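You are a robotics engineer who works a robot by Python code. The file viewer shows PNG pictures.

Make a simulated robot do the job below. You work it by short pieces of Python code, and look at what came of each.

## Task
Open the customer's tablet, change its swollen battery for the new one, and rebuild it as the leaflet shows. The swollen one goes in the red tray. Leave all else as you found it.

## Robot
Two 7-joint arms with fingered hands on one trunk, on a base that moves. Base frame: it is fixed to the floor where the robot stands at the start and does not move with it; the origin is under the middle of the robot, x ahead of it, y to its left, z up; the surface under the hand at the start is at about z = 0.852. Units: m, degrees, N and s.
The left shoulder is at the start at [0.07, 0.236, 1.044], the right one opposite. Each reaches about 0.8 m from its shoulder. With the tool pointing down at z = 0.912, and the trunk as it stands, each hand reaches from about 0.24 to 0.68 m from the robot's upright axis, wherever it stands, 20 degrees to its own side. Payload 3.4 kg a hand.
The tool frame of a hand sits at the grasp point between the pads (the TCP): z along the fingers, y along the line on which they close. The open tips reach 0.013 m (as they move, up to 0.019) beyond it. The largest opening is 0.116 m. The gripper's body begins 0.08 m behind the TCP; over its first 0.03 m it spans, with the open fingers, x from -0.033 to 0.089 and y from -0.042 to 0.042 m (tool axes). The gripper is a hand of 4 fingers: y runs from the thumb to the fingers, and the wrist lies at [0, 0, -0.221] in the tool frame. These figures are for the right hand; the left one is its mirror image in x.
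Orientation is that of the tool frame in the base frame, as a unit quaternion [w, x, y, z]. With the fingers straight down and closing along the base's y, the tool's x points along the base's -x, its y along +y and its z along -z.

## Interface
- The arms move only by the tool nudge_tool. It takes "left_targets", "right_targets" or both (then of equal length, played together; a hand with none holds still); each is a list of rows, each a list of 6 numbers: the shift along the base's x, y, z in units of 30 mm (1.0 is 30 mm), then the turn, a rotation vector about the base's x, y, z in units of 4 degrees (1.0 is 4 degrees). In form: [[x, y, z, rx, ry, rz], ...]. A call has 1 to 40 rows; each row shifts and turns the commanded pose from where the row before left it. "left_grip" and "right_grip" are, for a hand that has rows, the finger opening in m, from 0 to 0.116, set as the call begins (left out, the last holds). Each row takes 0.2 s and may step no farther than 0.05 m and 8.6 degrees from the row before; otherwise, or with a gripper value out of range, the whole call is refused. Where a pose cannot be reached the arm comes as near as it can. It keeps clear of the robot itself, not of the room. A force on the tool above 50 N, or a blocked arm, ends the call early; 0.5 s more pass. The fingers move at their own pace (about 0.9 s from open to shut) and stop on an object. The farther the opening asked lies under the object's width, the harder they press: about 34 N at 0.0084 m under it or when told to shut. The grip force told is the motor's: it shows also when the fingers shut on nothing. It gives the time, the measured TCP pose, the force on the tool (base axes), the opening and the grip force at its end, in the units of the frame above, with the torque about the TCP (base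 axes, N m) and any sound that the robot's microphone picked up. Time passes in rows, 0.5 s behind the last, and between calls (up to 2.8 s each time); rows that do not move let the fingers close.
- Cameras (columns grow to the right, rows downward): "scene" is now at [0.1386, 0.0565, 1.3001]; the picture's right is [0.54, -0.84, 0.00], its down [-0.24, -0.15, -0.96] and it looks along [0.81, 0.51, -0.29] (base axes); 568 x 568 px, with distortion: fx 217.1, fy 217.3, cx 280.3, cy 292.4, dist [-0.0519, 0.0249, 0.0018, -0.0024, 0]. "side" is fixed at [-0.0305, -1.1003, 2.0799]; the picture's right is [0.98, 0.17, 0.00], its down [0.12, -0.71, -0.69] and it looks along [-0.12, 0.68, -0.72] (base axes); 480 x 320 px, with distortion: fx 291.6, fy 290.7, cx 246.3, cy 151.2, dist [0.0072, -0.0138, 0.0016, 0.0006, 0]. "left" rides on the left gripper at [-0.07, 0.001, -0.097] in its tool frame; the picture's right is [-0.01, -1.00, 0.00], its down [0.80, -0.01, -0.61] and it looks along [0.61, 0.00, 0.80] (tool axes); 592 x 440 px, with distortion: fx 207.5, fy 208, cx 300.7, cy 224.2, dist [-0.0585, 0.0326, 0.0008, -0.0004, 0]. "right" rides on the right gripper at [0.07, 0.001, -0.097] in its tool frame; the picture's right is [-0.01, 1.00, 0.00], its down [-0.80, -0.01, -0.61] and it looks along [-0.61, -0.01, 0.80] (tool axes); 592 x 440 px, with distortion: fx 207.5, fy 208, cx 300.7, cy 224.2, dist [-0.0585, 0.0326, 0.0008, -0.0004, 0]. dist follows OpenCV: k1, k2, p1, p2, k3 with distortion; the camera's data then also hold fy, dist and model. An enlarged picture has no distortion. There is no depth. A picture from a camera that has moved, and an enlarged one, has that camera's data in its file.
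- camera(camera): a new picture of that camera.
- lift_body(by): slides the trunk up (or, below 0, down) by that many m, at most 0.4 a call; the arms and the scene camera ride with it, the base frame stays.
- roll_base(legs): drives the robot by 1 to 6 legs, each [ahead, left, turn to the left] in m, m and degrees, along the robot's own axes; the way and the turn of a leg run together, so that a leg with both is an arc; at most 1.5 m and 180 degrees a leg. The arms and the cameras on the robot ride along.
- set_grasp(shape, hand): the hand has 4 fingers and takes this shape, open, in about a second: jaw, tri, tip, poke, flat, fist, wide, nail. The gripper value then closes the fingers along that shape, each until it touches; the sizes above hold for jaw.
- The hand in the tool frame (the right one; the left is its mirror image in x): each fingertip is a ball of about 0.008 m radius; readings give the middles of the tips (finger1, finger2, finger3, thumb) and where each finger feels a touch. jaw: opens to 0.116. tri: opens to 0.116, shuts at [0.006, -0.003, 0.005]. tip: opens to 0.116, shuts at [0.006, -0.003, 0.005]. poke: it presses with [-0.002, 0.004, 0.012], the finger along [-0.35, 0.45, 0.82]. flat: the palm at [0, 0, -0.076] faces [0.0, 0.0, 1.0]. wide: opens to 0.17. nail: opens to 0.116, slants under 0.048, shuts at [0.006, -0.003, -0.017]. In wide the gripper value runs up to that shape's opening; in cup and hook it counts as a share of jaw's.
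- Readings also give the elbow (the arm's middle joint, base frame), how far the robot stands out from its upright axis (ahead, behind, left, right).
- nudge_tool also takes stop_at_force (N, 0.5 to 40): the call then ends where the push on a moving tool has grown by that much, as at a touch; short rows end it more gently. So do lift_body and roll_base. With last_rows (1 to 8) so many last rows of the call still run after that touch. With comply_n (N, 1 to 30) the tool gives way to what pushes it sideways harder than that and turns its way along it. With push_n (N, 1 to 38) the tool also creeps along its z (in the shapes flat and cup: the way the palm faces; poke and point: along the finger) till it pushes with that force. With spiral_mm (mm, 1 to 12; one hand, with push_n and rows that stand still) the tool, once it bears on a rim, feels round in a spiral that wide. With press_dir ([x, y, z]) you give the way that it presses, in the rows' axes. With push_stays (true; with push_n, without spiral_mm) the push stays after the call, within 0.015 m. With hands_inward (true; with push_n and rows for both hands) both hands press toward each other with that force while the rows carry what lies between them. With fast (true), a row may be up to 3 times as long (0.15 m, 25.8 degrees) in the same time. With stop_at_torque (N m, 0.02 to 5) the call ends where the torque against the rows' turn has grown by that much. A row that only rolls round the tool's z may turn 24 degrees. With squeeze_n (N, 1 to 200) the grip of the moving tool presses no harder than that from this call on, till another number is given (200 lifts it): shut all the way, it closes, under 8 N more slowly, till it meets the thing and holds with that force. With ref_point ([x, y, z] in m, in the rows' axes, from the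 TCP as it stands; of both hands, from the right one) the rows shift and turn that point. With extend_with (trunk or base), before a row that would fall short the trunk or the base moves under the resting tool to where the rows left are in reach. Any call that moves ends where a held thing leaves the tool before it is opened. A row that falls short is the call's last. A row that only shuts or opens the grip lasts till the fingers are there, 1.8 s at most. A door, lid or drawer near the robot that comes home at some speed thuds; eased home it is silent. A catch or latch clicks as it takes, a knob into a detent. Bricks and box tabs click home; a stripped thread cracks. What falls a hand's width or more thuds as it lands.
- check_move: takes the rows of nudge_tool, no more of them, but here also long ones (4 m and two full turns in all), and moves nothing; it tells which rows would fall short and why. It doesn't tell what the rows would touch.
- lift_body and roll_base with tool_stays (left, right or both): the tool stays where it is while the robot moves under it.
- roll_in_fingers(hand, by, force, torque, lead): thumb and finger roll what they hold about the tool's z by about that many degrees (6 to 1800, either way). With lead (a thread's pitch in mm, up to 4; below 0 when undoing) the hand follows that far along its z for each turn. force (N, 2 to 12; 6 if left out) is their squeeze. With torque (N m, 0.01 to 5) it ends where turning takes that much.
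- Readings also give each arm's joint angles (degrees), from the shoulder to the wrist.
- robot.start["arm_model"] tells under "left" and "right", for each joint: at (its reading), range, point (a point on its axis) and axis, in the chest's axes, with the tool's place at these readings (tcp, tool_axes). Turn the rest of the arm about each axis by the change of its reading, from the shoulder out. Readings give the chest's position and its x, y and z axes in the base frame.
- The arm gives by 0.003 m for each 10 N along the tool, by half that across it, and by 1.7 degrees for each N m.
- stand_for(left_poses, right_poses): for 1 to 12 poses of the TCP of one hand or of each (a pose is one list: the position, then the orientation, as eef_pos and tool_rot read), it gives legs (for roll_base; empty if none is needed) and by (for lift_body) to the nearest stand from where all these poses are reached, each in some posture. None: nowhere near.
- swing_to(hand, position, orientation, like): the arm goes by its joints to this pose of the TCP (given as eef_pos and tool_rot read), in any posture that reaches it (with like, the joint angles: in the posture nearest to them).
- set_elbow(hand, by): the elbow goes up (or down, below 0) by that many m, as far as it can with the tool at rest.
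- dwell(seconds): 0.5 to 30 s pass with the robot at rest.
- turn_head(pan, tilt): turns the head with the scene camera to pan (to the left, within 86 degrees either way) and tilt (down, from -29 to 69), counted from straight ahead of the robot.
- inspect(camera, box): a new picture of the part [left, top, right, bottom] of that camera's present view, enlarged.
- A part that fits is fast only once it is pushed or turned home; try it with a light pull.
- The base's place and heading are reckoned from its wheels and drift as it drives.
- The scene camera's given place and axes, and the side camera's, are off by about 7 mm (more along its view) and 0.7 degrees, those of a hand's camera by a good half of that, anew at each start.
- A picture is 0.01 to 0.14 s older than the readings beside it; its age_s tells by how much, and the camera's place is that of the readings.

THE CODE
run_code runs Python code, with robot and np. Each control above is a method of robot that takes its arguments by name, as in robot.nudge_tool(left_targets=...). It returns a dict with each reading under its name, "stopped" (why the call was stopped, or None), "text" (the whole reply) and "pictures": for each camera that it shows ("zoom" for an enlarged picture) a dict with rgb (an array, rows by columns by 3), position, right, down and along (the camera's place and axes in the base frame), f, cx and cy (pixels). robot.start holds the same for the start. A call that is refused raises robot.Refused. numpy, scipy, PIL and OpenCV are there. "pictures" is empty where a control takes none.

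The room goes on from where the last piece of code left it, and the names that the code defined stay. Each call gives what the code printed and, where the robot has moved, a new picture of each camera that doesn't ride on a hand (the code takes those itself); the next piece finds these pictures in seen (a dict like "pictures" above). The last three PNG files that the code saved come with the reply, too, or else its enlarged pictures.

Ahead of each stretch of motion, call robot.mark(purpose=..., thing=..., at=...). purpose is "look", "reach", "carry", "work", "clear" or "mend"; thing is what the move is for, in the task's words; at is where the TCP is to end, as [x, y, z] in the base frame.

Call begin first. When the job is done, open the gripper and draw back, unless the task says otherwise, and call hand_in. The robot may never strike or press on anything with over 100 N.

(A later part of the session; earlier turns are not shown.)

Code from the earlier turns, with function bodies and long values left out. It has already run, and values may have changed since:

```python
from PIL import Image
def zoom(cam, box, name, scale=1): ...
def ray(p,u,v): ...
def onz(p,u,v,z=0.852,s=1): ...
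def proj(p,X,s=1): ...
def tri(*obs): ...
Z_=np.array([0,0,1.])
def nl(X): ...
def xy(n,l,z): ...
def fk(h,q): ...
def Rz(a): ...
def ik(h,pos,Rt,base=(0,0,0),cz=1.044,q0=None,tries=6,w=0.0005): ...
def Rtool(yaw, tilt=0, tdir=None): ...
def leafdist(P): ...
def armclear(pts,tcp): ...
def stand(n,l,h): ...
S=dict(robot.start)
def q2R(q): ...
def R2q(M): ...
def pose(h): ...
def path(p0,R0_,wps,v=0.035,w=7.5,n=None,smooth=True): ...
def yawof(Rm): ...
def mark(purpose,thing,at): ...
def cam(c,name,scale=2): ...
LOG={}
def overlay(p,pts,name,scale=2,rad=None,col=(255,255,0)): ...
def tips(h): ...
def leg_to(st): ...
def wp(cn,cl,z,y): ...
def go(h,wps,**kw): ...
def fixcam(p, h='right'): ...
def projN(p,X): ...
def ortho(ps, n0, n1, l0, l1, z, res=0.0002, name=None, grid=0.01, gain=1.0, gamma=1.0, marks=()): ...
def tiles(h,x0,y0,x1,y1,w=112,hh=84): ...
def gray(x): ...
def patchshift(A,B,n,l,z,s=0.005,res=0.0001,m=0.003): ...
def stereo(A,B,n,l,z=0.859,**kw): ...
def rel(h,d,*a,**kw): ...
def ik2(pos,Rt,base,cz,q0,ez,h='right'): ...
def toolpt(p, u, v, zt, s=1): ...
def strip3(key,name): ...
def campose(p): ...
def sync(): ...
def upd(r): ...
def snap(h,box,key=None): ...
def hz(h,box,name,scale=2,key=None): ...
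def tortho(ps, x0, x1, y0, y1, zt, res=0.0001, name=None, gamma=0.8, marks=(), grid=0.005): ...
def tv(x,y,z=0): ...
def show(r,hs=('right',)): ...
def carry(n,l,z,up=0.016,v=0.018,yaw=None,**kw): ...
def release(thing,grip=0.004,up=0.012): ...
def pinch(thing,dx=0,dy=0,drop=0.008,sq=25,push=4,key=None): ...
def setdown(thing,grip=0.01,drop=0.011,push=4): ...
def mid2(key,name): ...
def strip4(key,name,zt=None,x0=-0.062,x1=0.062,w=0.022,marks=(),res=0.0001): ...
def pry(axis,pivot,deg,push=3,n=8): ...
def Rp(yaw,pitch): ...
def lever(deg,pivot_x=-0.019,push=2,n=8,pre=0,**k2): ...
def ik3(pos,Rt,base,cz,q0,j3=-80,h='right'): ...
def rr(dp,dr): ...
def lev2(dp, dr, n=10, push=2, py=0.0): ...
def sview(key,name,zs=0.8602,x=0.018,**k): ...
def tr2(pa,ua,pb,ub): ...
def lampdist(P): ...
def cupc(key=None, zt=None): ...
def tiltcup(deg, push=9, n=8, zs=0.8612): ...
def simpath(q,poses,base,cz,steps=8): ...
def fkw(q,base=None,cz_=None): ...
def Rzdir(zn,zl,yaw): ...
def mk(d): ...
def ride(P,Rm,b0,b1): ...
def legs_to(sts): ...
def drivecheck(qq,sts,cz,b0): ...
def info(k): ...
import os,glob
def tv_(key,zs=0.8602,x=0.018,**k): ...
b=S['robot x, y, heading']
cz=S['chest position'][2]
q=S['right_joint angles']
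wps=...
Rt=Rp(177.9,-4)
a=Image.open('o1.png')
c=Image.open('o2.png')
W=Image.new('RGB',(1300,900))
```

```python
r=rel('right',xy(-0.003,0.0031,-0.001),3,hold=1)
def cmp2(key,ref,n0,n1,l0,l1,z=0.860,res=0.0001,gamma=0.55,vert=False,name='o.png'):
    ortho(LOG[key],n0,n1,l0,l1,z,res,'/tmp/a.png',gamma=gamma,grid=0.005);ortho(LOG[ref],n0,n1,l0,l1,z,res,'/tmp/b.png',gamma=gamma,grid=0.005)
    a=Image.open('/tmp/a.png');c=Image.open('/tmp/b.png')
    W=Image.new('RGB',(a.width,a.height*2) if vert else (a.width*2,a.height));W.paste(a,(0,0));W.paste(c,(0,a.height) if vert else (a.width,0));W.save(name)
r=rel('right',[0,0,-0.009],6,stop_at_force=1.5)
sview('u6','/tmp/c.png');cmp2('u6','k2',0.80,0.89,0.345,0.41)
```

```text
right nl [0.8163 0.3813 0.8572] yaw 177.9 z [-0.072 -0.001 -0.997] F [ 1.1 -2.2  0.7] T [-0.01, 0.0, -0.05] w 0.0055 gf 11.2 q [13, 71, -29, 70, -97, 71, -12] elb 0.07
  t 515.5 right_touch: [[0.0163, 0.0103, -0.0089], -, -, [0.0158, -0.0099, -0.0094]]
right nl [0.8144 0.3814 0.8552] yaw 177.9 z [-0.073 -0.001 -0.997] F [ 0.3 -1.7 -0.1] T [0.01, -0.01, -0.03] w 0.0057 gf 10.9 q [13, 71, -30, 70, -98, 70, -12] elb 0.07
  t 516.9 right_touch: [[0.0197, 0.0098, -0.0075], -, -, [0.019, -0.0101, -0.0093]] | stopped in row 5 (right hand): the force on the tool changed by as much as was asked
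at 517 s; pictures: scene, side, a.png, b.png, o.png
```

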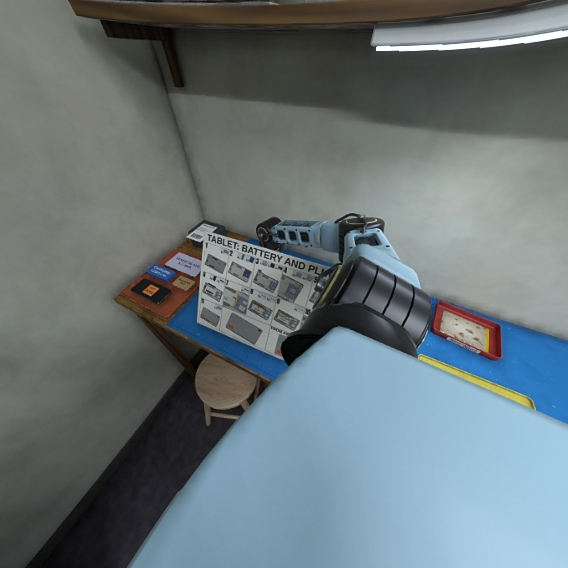

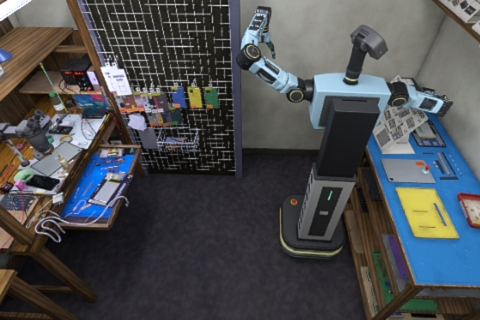

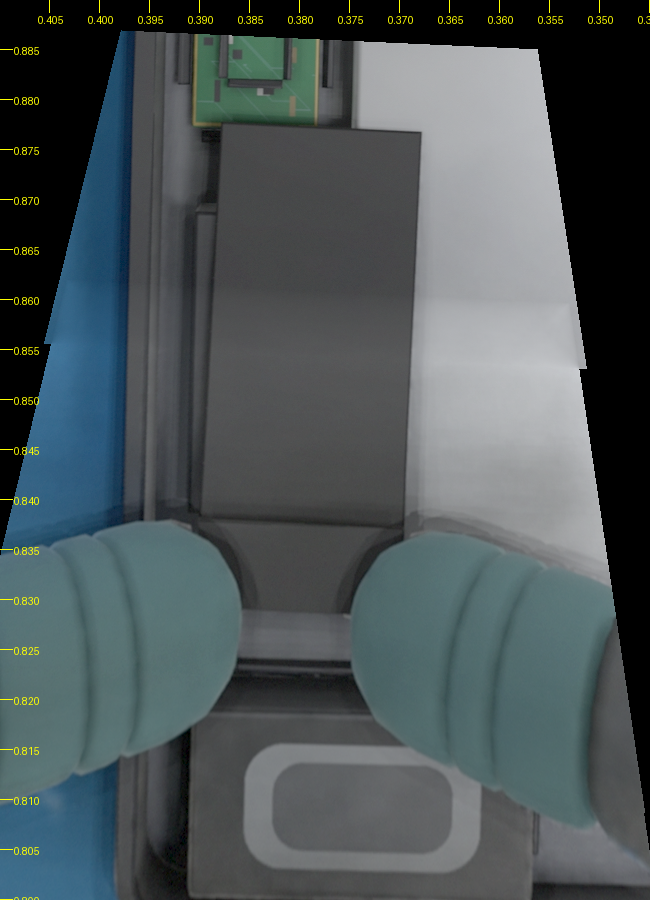

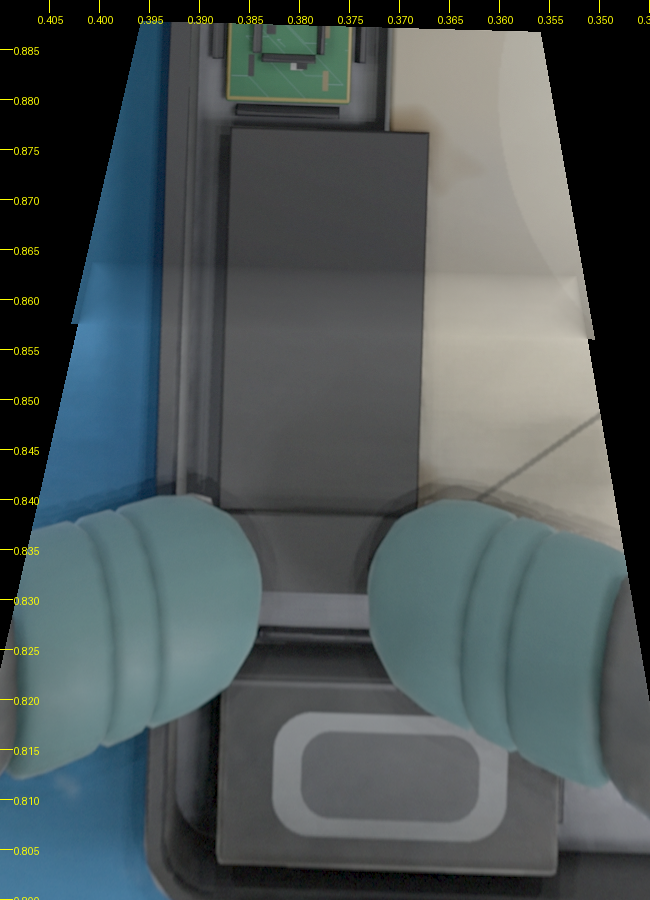

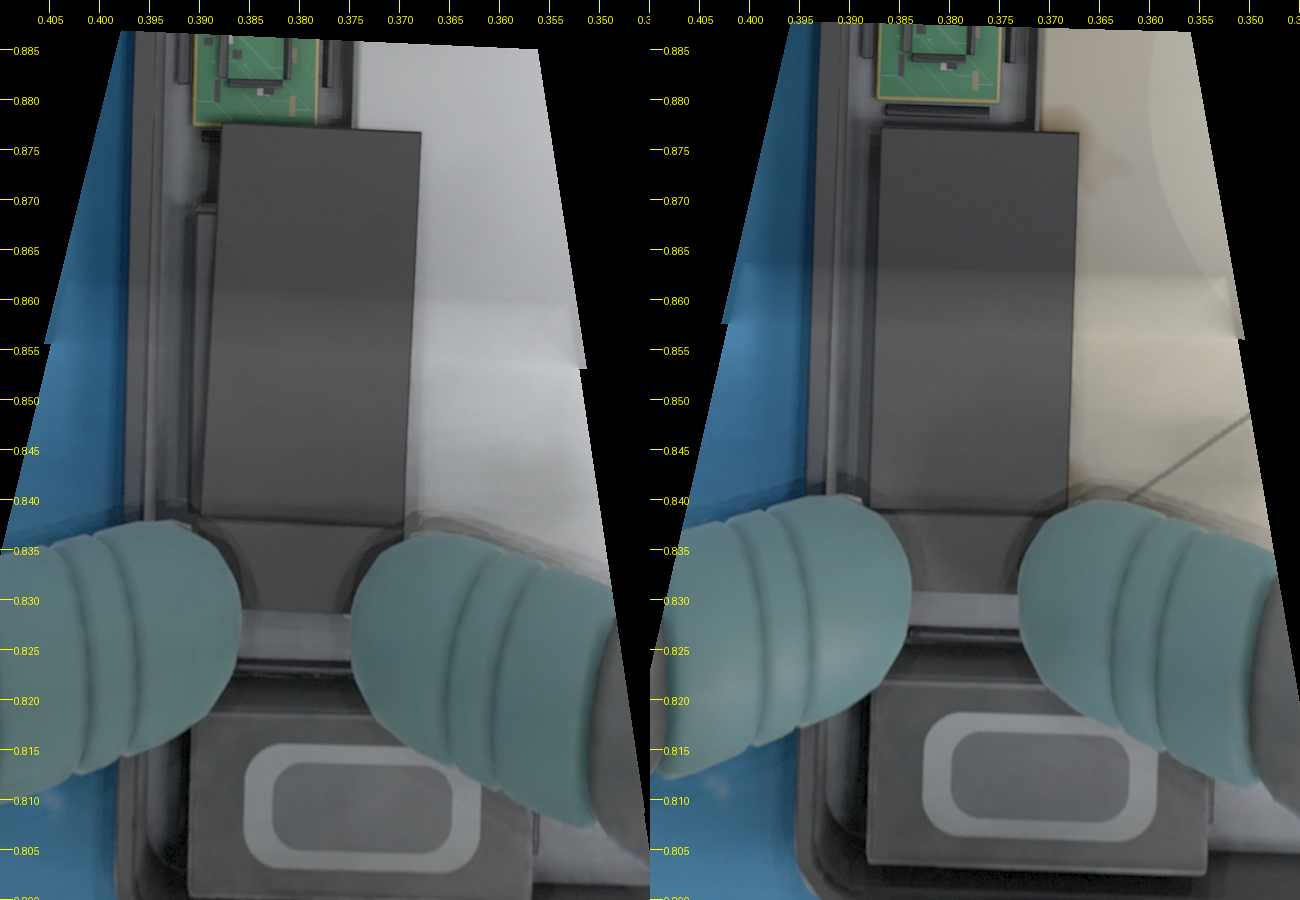

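```python
for k in ['k2','k2m','k3m','k4','k4m','k5','k6','k6m','k7','k7m','k8','k8m','k9','k9m','k10','n2','n3','n4','n5','n6m','n7','s15','s16','s18','s19','s20','s21']:
    v=LOG[k];v=v if isinstance(v,list) else [v];P,Rm=v[0]['pose'];print(k,nl(P).round(4),round(yawof(Rm),1),nl(Rm[:,2]).round(2))
def rawm(k):
    ps=LOG[k];return np.vstack([ps[0]['rgb'][:402],ps[1]['rgb']])
im=np.hstack([rawm(k) for k in ['k3m','k4m','k6m']]);Image.fromarray((255*(im/255.)**0.6).astype(np.uint8)).save('o.png')
im=np.hstack([rawm(k) for k in ['k7m','k8m','k9m']]);Image.fromarray((255*(im/255.)**0.6).astype(np.uint8)).save('o1.png')
```

```text
k2 [0.8153 0.379  0.8527] 179.0 [-0.09 -0.   -1.  ]
k2m [0.8153 0.379  0.8527] 179.0 [-0.09 -0.   -1.  ]
k3m [0.8155 0.3801 0.8532] 179.0 [-0.09  0.03 -1.  ]
k4 [0.8158 0.38   0.8521] 179.0 [ 0.05  0.02 -1.  ]
k4m [0.8158 0.38   0.8521] 179.0 [ 0.05  0.02 -1.  ]
k5 [0.837  0.3582 0.8564] 269.0 [ 0.03 -0.05 -1.  ]
k6 [0.8348 0.3622 0.8502] 268.9 [ 0.03 -0.05 -1.  ]
k6m [0.8348 0.3622 0.8502] 268.9 [ 0.03 -0.05 -1.  ]
k7 [0.837  0.3628 0.8508] 269.1 [ 0.03 -0.05 -1.  ]
k7m [0.837  0.3628 0.8508] 269.1 [ 0.03 -0.05 -1.  ]
k8 [0.8346 0.3651 0.8523] 269.0 [ 0.03 -0.05 -1.  ]
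k8m [0.8346 0.3651 0.8523] 269.0 [ 0.03 -0.05 -1.  ]
k9 [0.8353 0.366  0.8498] 269.0 [ 0.03 -0.05 -1.  ]
k9m [0.8353 0.366  0.8498] 269.0 [ 0.03 -0.05 -1.  ]
k10 [0.8354 0.3654 0.8491] 268.8 [ 0.07 -0.05 -1.  ]
n2 [0.8231 0.3676 0.8503] 89.1 [ 0.    0.05 -1.  ]
n3 [0.8221 0.3668 0.8512] 88.6 [-0.07 -0.08 -0.99]
n4 [0.8237 0.3663 0.8511] 88.3 [-0.08 -0.14 -0.99]
n5 [0.8235 0.3647 0.8585] 88.3 [-0.08 -0.14 -0.99]
n6m [0.8236 0.305  0.9447] 89.0 [-0.01 -0.04 -1.  ]
n7 [0.8545 0.0646 0.8522] 88.5 [ 0.01  0.05 -1.  ]
s15 [0.9338 0.3634 0.8519] 89.5 [ 0.    0.05 -1.  ]
s16 [0.9343 0.3618 0.8486] 89.3 [ 0.   -0.06 -1.  ]
s18 [0.9367 0.3621 0.849 ] 89.7 [ 0.1  -0.12 -0.99]
s19 [0.936  0.3627 0.8633] 89.7 [ 0.09 -0.12 -0.99]
s20 [0.936  0.3627 0.8633] 89.7 [ 0.09 -0.12 -0.99]
s21 [ 0.8604 -0.0247  0.9676] 89.5 [ 0.    0.03 -1.  ]
at 517 s; pictures: o.png, o1.png
```

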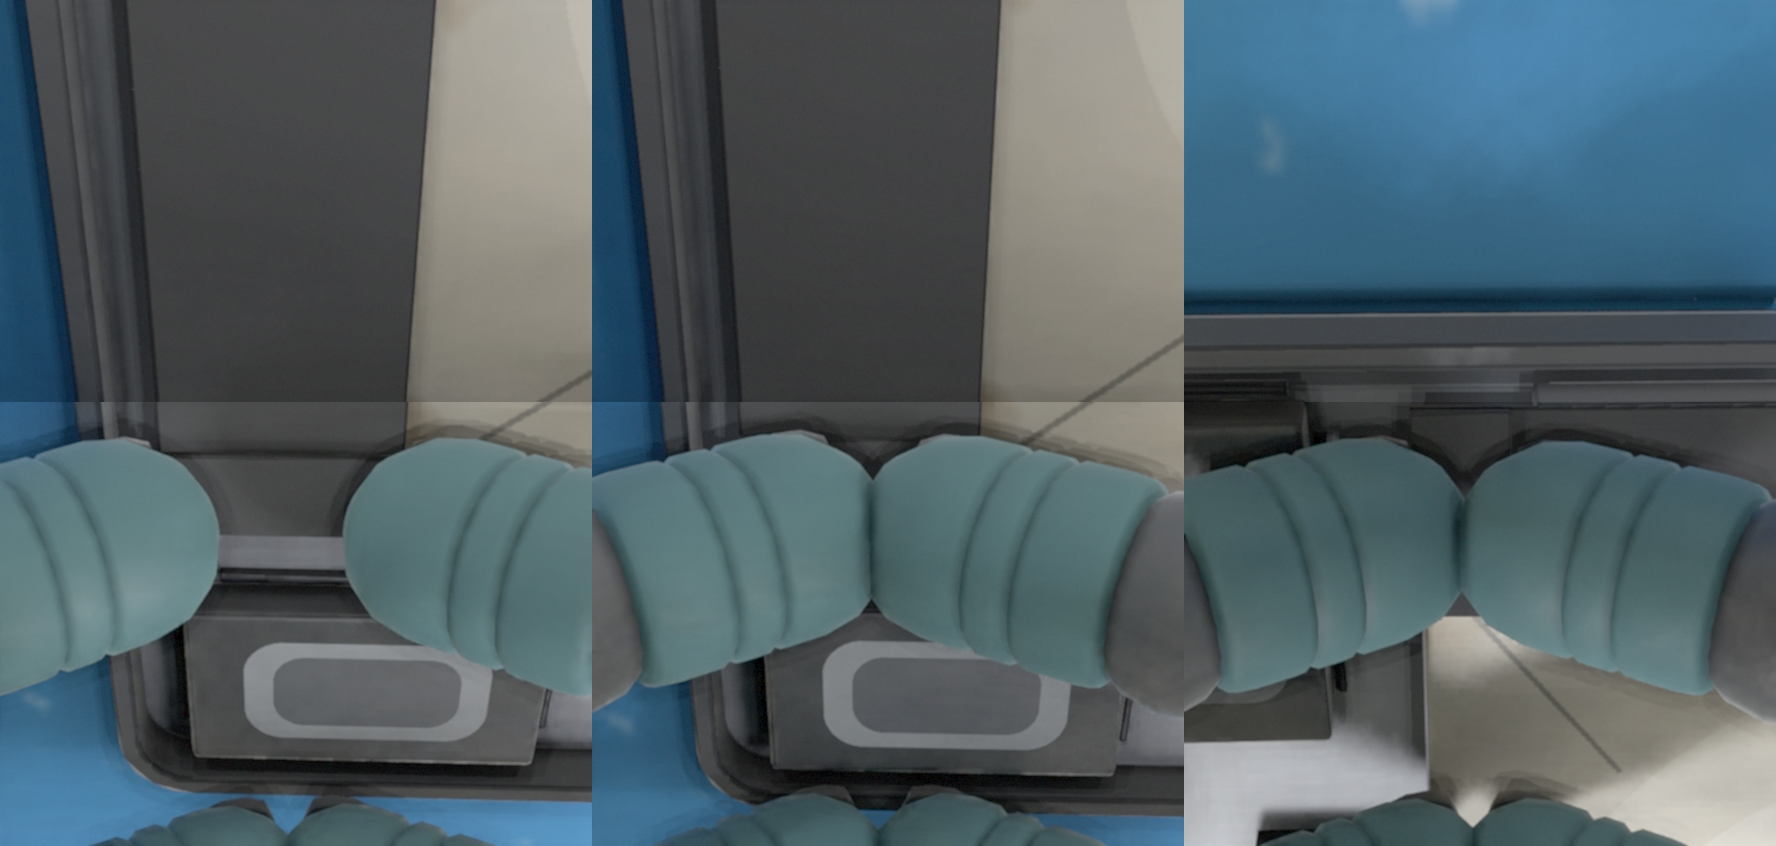

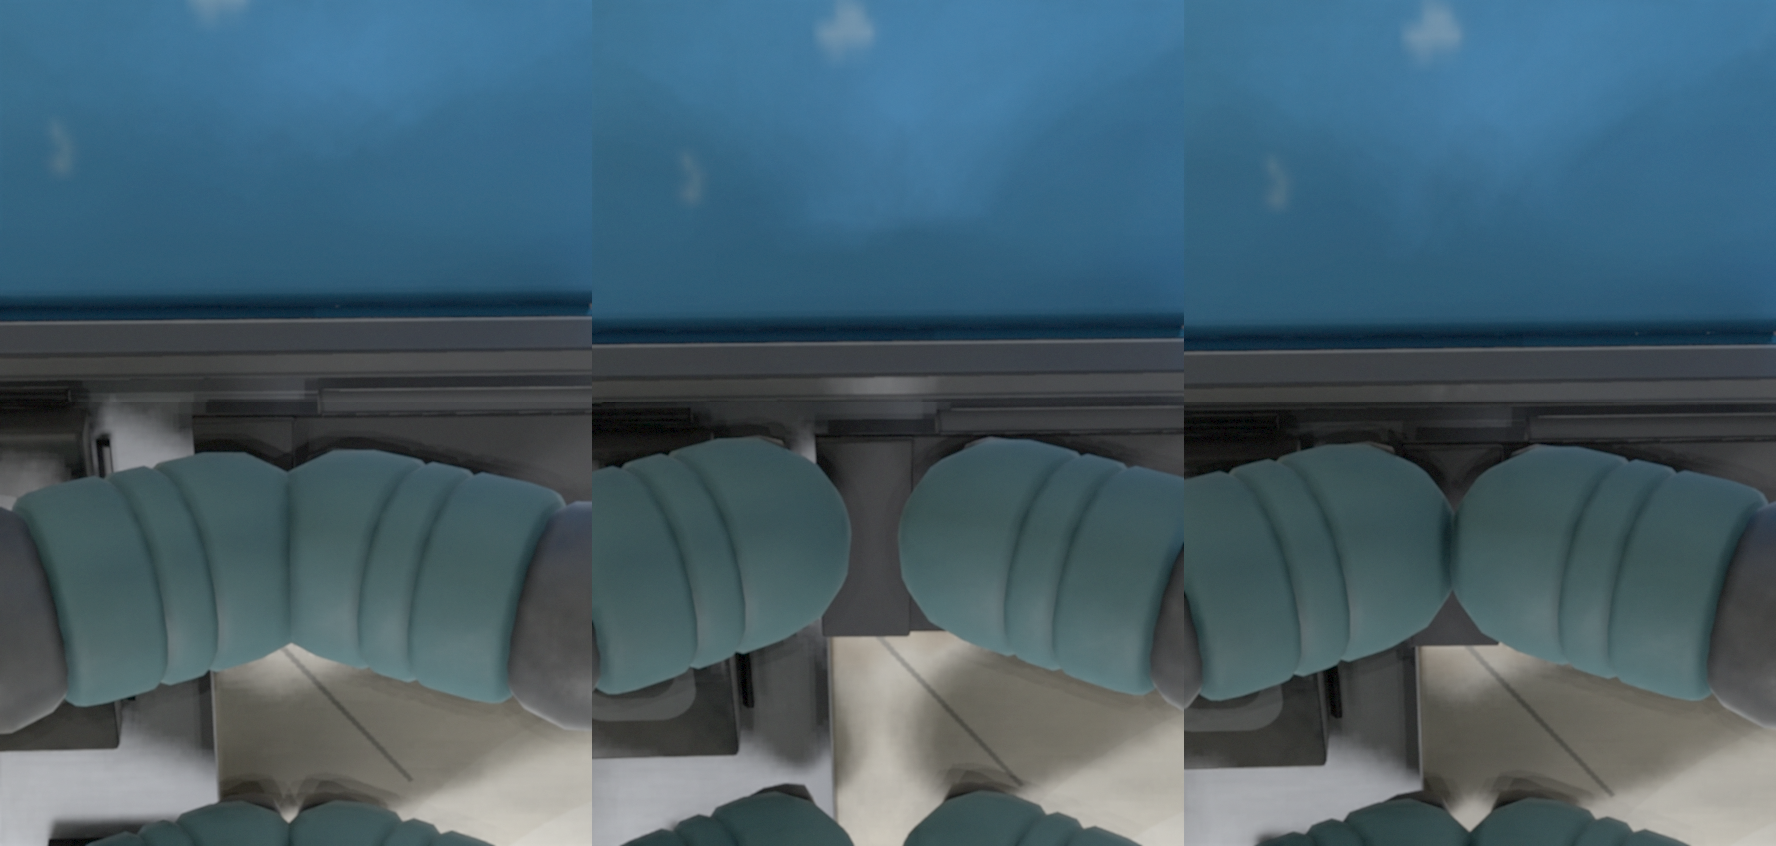

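```python
P,Rm=pose('right')
mark('mend','short tape, peel to lay it again',P+xy(0.004,-0.001,0.014))
rows=[list(map(float,np.r_[xy(*d)/0.03,0,0,0])) for d in [(0.0003,-0.0006,0.001),(0.0003,-0.0003,0.002),(0.0003,0,0.002),(0.0004,0,0.002),(0.0005,0,0.002),(0.0006,0,0.002),(0.0007,0,0.002)]]+[[0]*6]*3
r=upd(robot.nudge_tool(right_targets=rows,stop_at_force=2.5));show(r)
sview('u7','/tmp/c.png');cmp2('u7','u6',0.80,0.89,0.345,0.41)
```

```text
right nl [0.8183 0.381  0.8671] yaw 178.0 z [-0.071  0.    -0.997] F [0.1 1.4 0.5] T [0.0, -0.03, -0.01] w 0.0055 gf 10.9 q [13, 73, -29, 71, -96, 71, -12] elb 0.08
  t 519.1 right_mean force: [0.26, 0.09, 0.12] | right_touch: [[0.0205, 0.0096, -0.0095], -, -, [0.0195, -0.0099, -0.0085]]
at 519 s; pictures: scene, side, a.png, b.png, o.png
```

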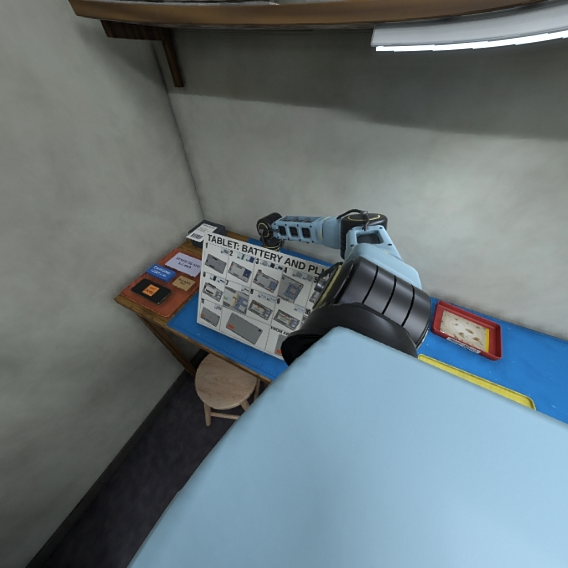

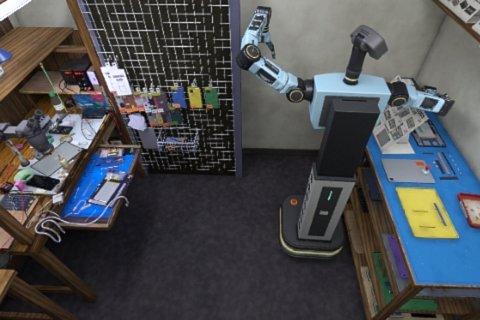

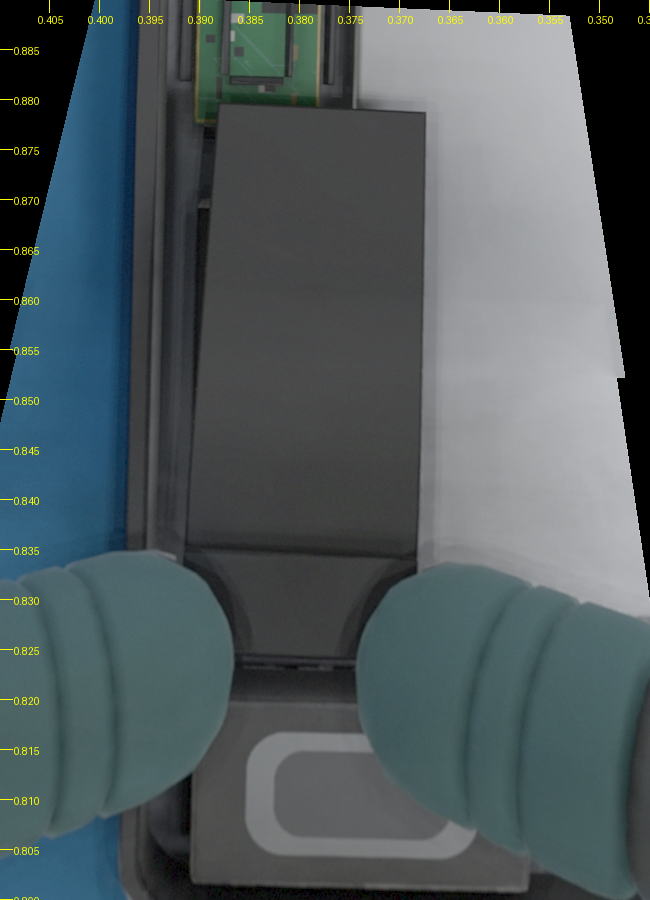

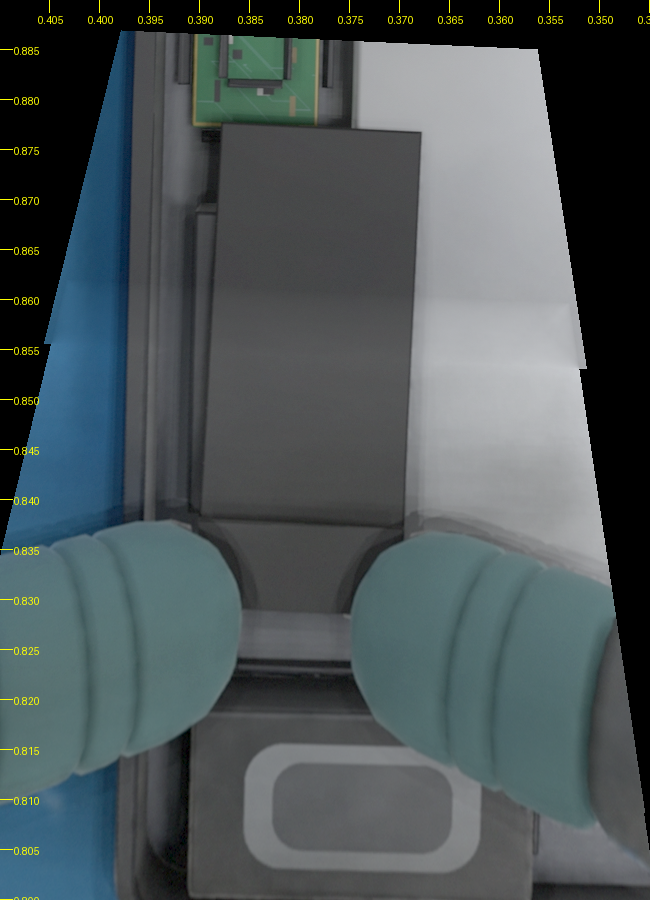

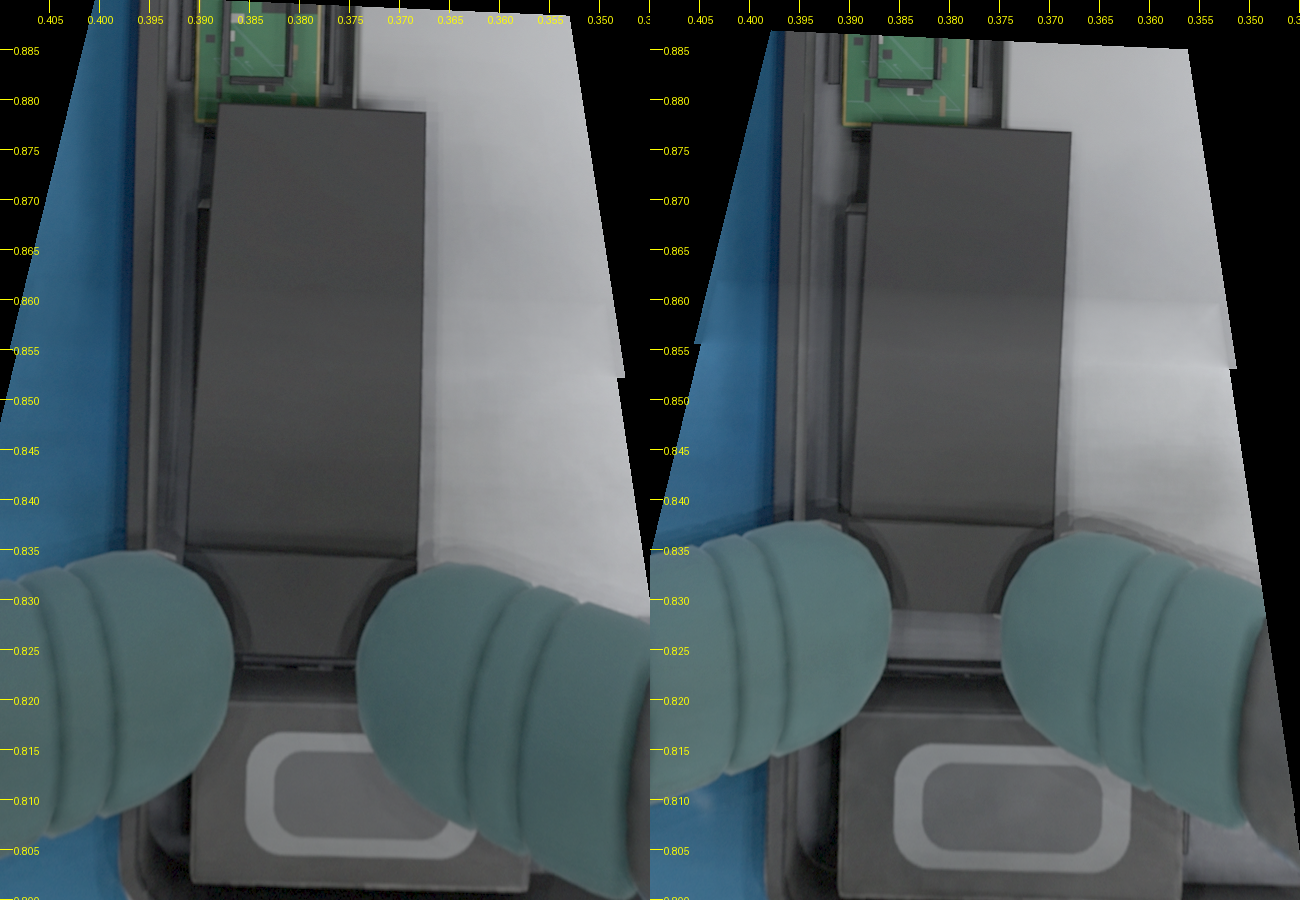

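```python
def cmp2(key,ref,n0,n1,l0,l1,z=0.860,res=0.0001,gamma=0.55,vert=False,name='o.png',zref=None):
    def one(k,zz):
        ortho(LOG[k],n0,n1,l0,l1,zz,res,'tmp.bmp',gamma=gamma,grid=0.005);return Image.open('tmp.bmp').copy()
    a=one(key,z);c=one(ref,z if zref is None else zref)
    W=Image.new('RGB',(a.width,a.height*2) if vert else (a.width*2,a.height));W.paste(a,(0,0));W.paste(c,(0,a.height) if vert else (a.width,0));W.save(name)
def shots(key,ys=(60,135,210,260),x0=241,w=120,h=90):
    LOG[key]=[snap('right',[x0,y,x0+w,y+h]) for y in ys];P,Rm=LOG[key][0]['pose'];print(key,nl(P).round(4),round(yawof(Rm),2));return LOG[key]
mark('carry','short tape',xy(0.812,0.383,0.853))
r=rel('right',xy(-0.0047,0.0023,-0.001),3,hold=1)
shots('u8');cmp2('u8','k1',0.80,0.89,0.345,0.41)
```

```text
right nl [0.8131 0.383  0.8651] yaw 178.1 z [-0.073 -0.001 -0.997] F [ 0.1 -0.1 -0.1] T [0.01, 0.0, 0.03] w 0.0055 gf 10.9 q [13, 72, -29, 71, -97, 71, -11] elb 0.08
  t 520.1 right_touch: [[0.02, 0.0094, -0.0092], -, -, [0.0201, -0.0103, -0.009]]
u8 [0.8131 0.383  0.8651] 178.05
at 520 s; pictures: scene, side, o.png
```

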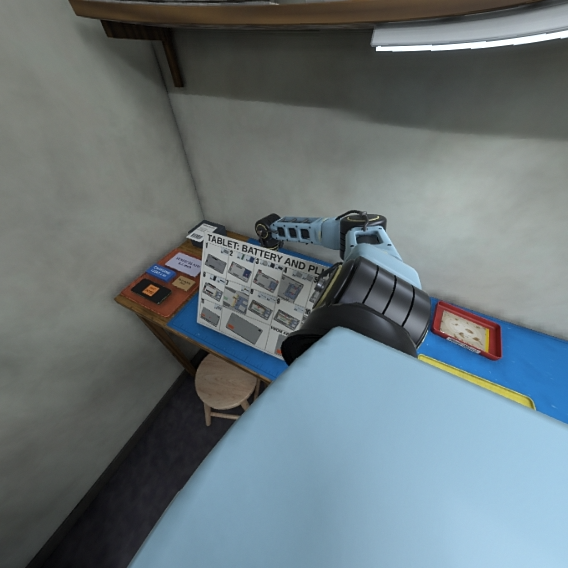

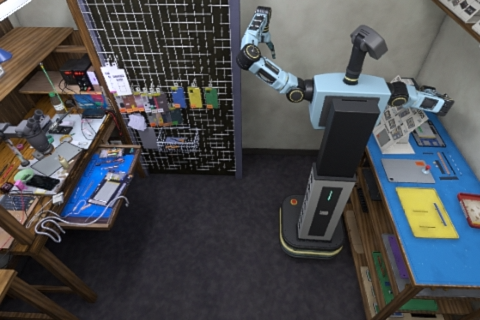

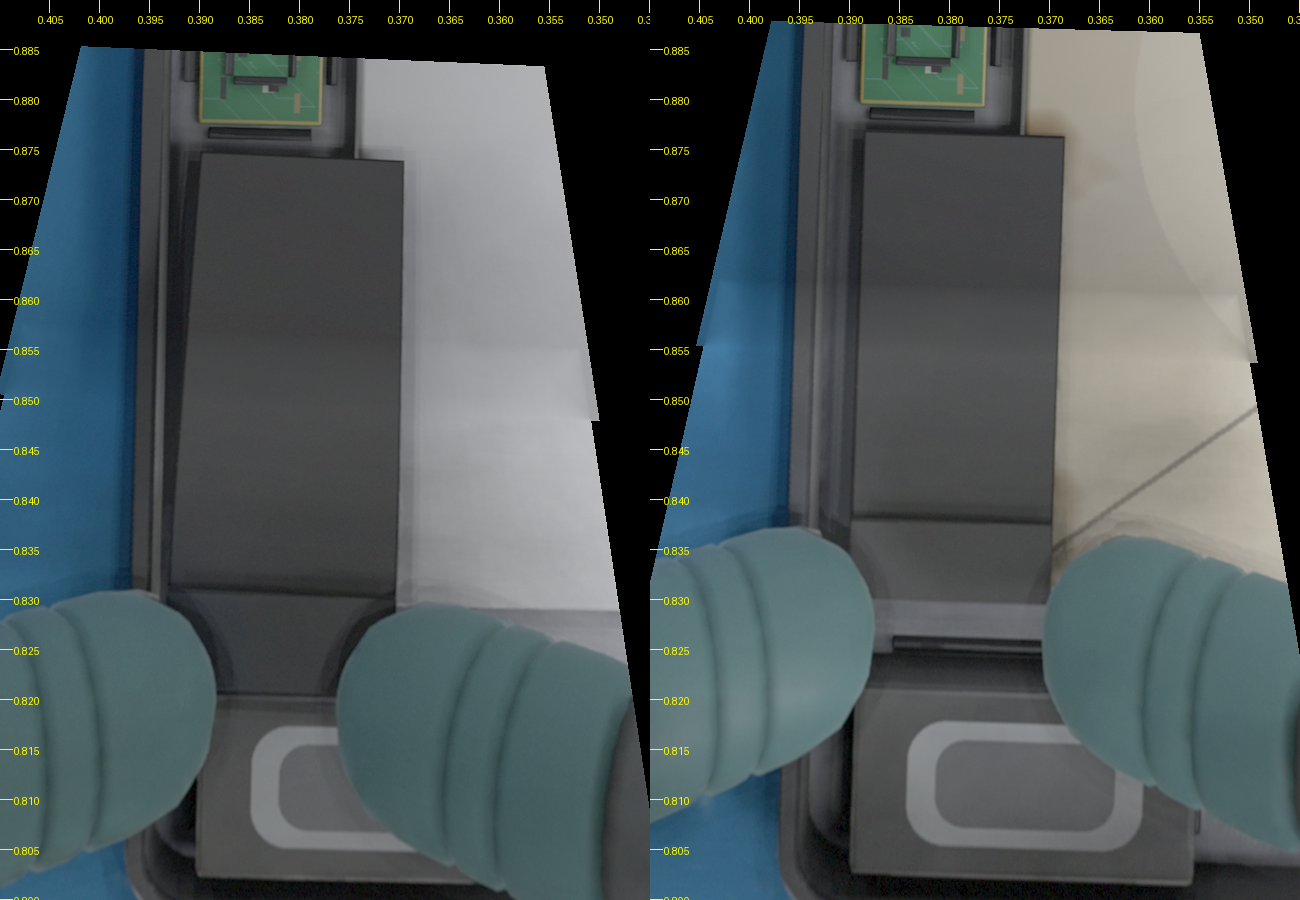

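```python
rows=[list(map(float,np.r_[xy(*d)/0.03,0,0,0])) for d in [(0,0,-0.002),(-0.0005,0,-0.002),(-0.0004,0,-0.002),(-0.0003,0,-0.002),(-0.0001,0,-0.002),(0,0,-0.0015),(0,0,-0.0015),(0,0,-0.0012),(0,0,-0.0012),(0,0,-0.0012)]]
r=upd(robot.nudge_tool(right_targets=rows,stop_at_force=3));show(r)
shots('u9');cmp2('u9','k2',0.80,0.89,0.345,0.41)
```

```text
right nl [0.8118 0.3837 0.8533] yaw 178.1 z [-0.071 -0.002 -0.997] F [ 0.8  2.6 -0.7] T [0.0, -0.02, 0.08] w 0.002 gf 10.9 q [14, 71, -30, 70, -98, 70, -12] elb 0.07
  t 522.9 right_touch: [-, -, -, [0.0217, -0.0039, -0.0141]] | stopped in row 10 (right hand): the force on the tool changed by as much as was asked
u9 [0.8118 0.3837 0.8533] 178.11
at 523 s; pictures: scene, side, o.png
```

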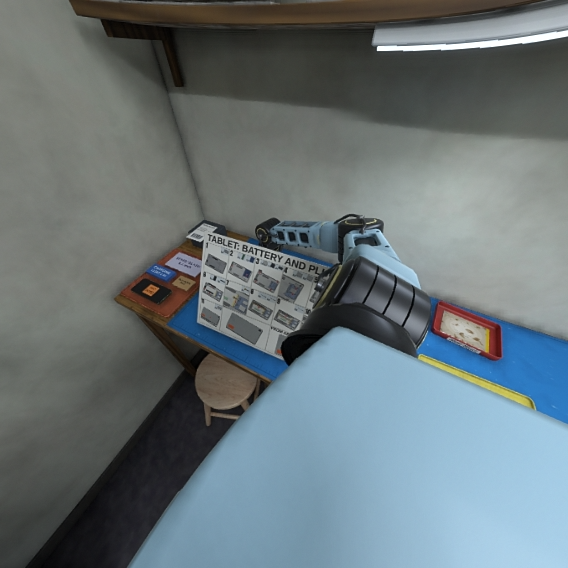

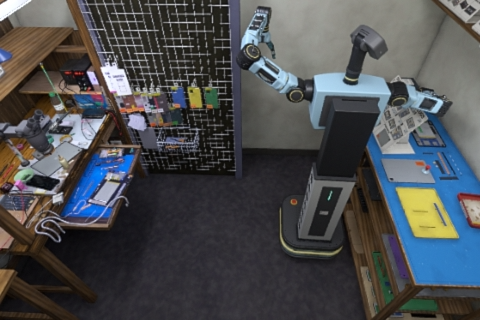

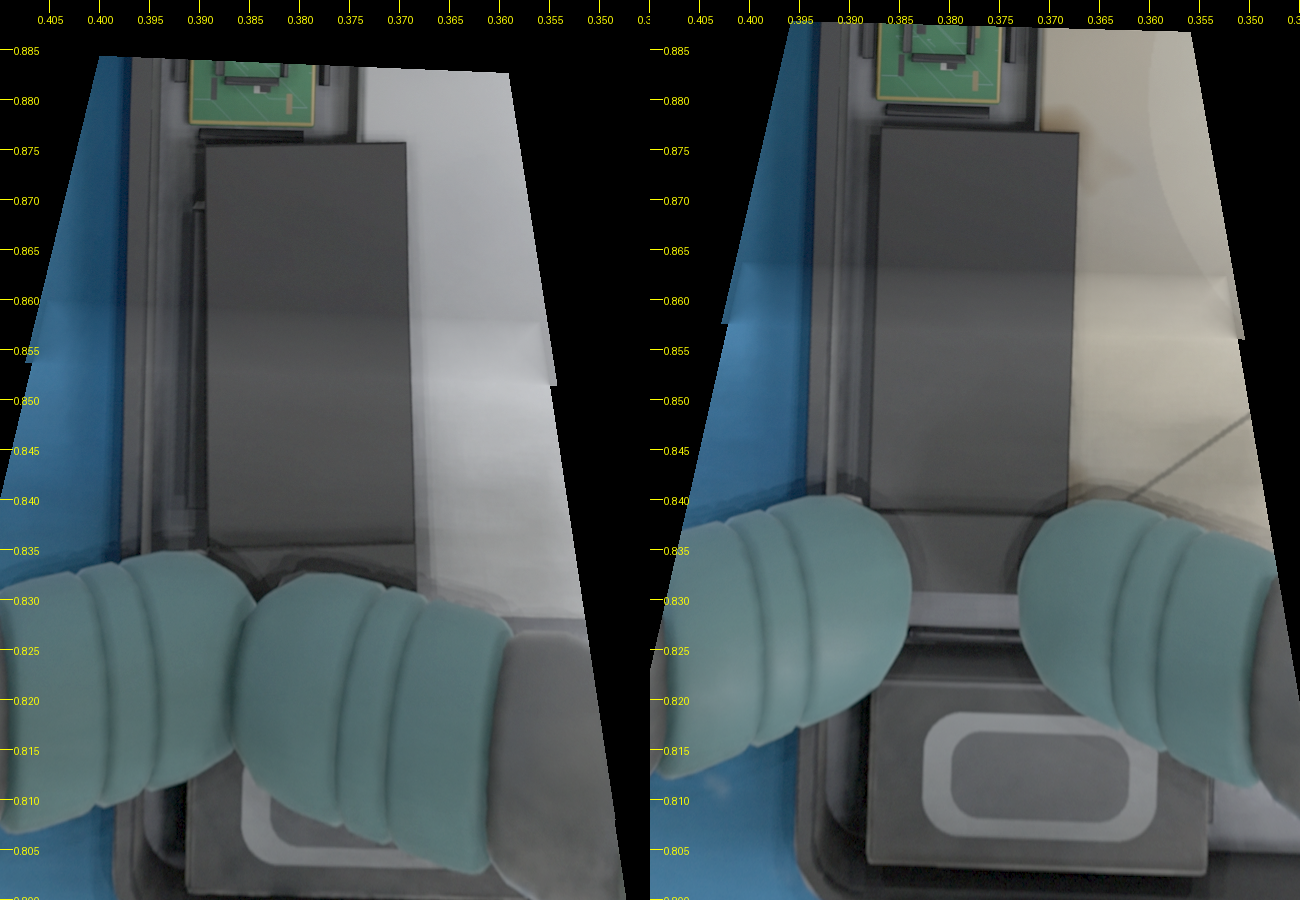

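```python
P,Rm=pose('right')
mark('clear','short tape',P+0.008*Z_)
rows=[[0,0,0.001/0.03,0,0,0],[0]*6,[0]*6,[0,0,0.003/0.03,0,0,0],[0,0,0.004/0.03,0,0,0]]
r=upd(robot.nudge_tool(right_targets=rows,right_grip=0.016));show(r)
shots('u10');cmp2('u10','k1',0.80,0.89,0.345,0.41)
```

```text
right nl [0.8124 0.3827 0.8603] yaw 178.1 z [-0.072  0.001 -0.997] F [-0.1  0.2  0.7] T [-0.02, 0.01, -0.01] w 0.0158 gf 0.0 q [14, 72, -30, 71, -98, 71, -11] elb 0.08
  t 524.5 
u10 [0.8124 0.3827 0.8603] 178.05
at 525 s; pictures: scene, side, o.png
```

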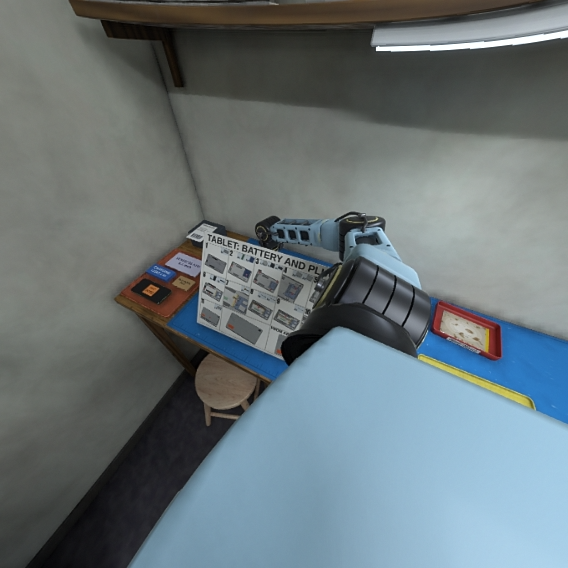

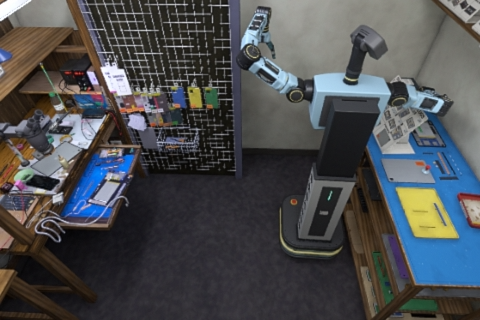

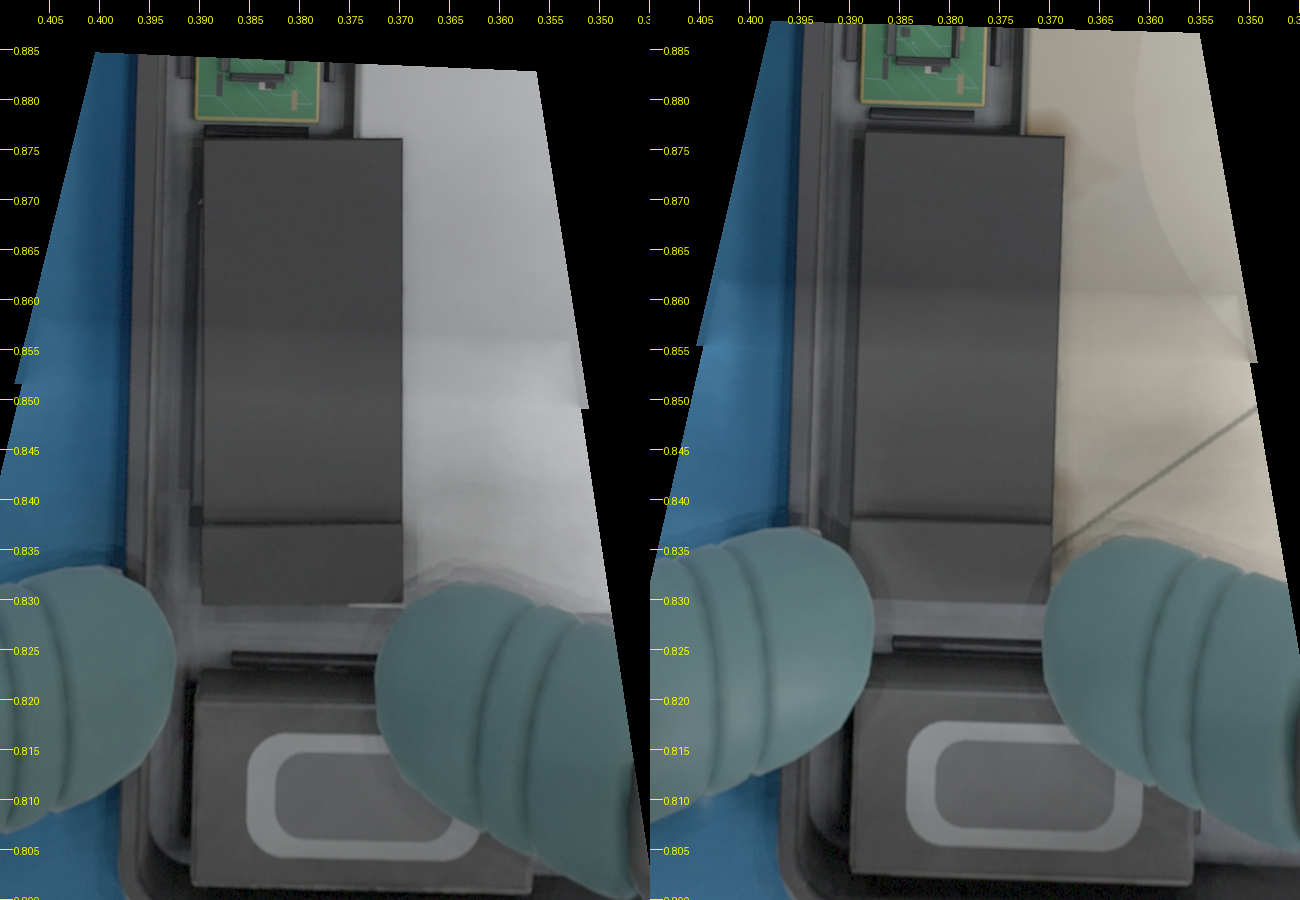

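```python
def press_at(thing,P,Rt,f=5,drop=0.008,up=0.003,n=4,**kw):
    mark('work',thing,P-0.004*Z_)
    r=go('right',[(P,Rt)],v=0.011,**kw)
    r=rel('right',[0,0,-drop],max(4,int(drop/0.0016)),stop_at_force=2)
    r=upd(robot.nudge_tool(right_targets=[[0]*6]*n,push_n=f));show(r)
    return pose('right')[0]
Rt=Rp(178.1,-4)
P=press_at('press the short tape down',xy(0.8445,0.3805,0.857),Rt,grip=0.0,squeeze_n=4)
shots('u11')
r=rel('right',[0,0,0.005],2)
P=press_at('press the short tape down',xy(0.826,0.381,0.856),Rt)
shots('u12');cmp2('u12','u11',0.80,0.89,0.345,0.41)
```

```text
right nl [0.844  0.3803 0.8573] yaw 177.9 z [-0.068  0.002 -0.998] F [0.  1.4 0. ] T [-0.02, 0.01, 0.0] w 0.0001 gf 4.5 q [17, 69, -30, 62, -98, 72, -18] elb 0.07
  t 525.7 
right nl [0.8433 0.3815 0.8518] yaw 178.0 z [-0.067  0.002 -0.998] F [ 0.1  0.1 -0.6] T [-0.01, 0.04, 0.01] w 0.0001 gf 3.9 q [18, 68, -30, 61, -99, 72, -19] elb 0.06
  t 527.4 stopped in row 5 (right hand): the force on the tool changed by as much as was asked
right nl [0.8451 0.3819 0.8512] yaw 177.9 z [-0.065  0.003 -0.998] F [ 0.5 -1.2  4.3] T [0.04, -0.12, 0.03] w 0.0001 gf 4.1 q [18, 68, -30, 60, -99, 72, -19] elb 0.06
  t 528.3 right_mean force: [0.62, -0.44, 3.15]
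u11 [0.8451 0.3819 0.8512] 177.86
right nl [0.8429 0.3812 0.853 ] yaw 178.0 z [-0.068  0.003 -0.998] F [-0.8 -0.9  0.3] T [0.01, 0.0, -0.01] w 0.0001 gf 3.3 q [18, 68, -30, 61, -99, 72, -19] elb 0.07
  t 529.3 
right nl [0.827  0.3814 0.8574] yaw 178.4 z [-0.067  0.    -0.998] F [ 0.2  0.7 -0.2] T [0.0, 0.01, 0.01] w 0.0001 gf 3.5 q [15, 71, -30, 67, -98, 71, -15] elb 0.07
  t 530.3 
right nl [0.826  0.3811 0.8529] yaw 178.5 z [-0.068  0.    -0.998] F [-0.9  0.2 -0.5] T [0.0, -0.01, 0.0] w 0.0001 gf 4.3 q [15, 70, -30, 66, -98, 70, -15] elb 0.07
  t 532.0 stopped in row 5 (right hand): the force on the tool changed by as much as was asked
right nl [0.8262 0.3799 0.8519] yaw 178.5 z [-0.063  0.002 -0.998] F [ 0.  -1.1  4.6] T [0.04, -0.11, -0.01] w 0.0001 gf 4.8 q [15, 70, -30, 66, -98, 70, -15] elb 0.07
  t 532.9 right_mean force: [0.62, -0.4, 2.79]
u12 [0.8262 0.3799 0.8519] 178.54
at 533 s; pictures: scene, side, o.png
```

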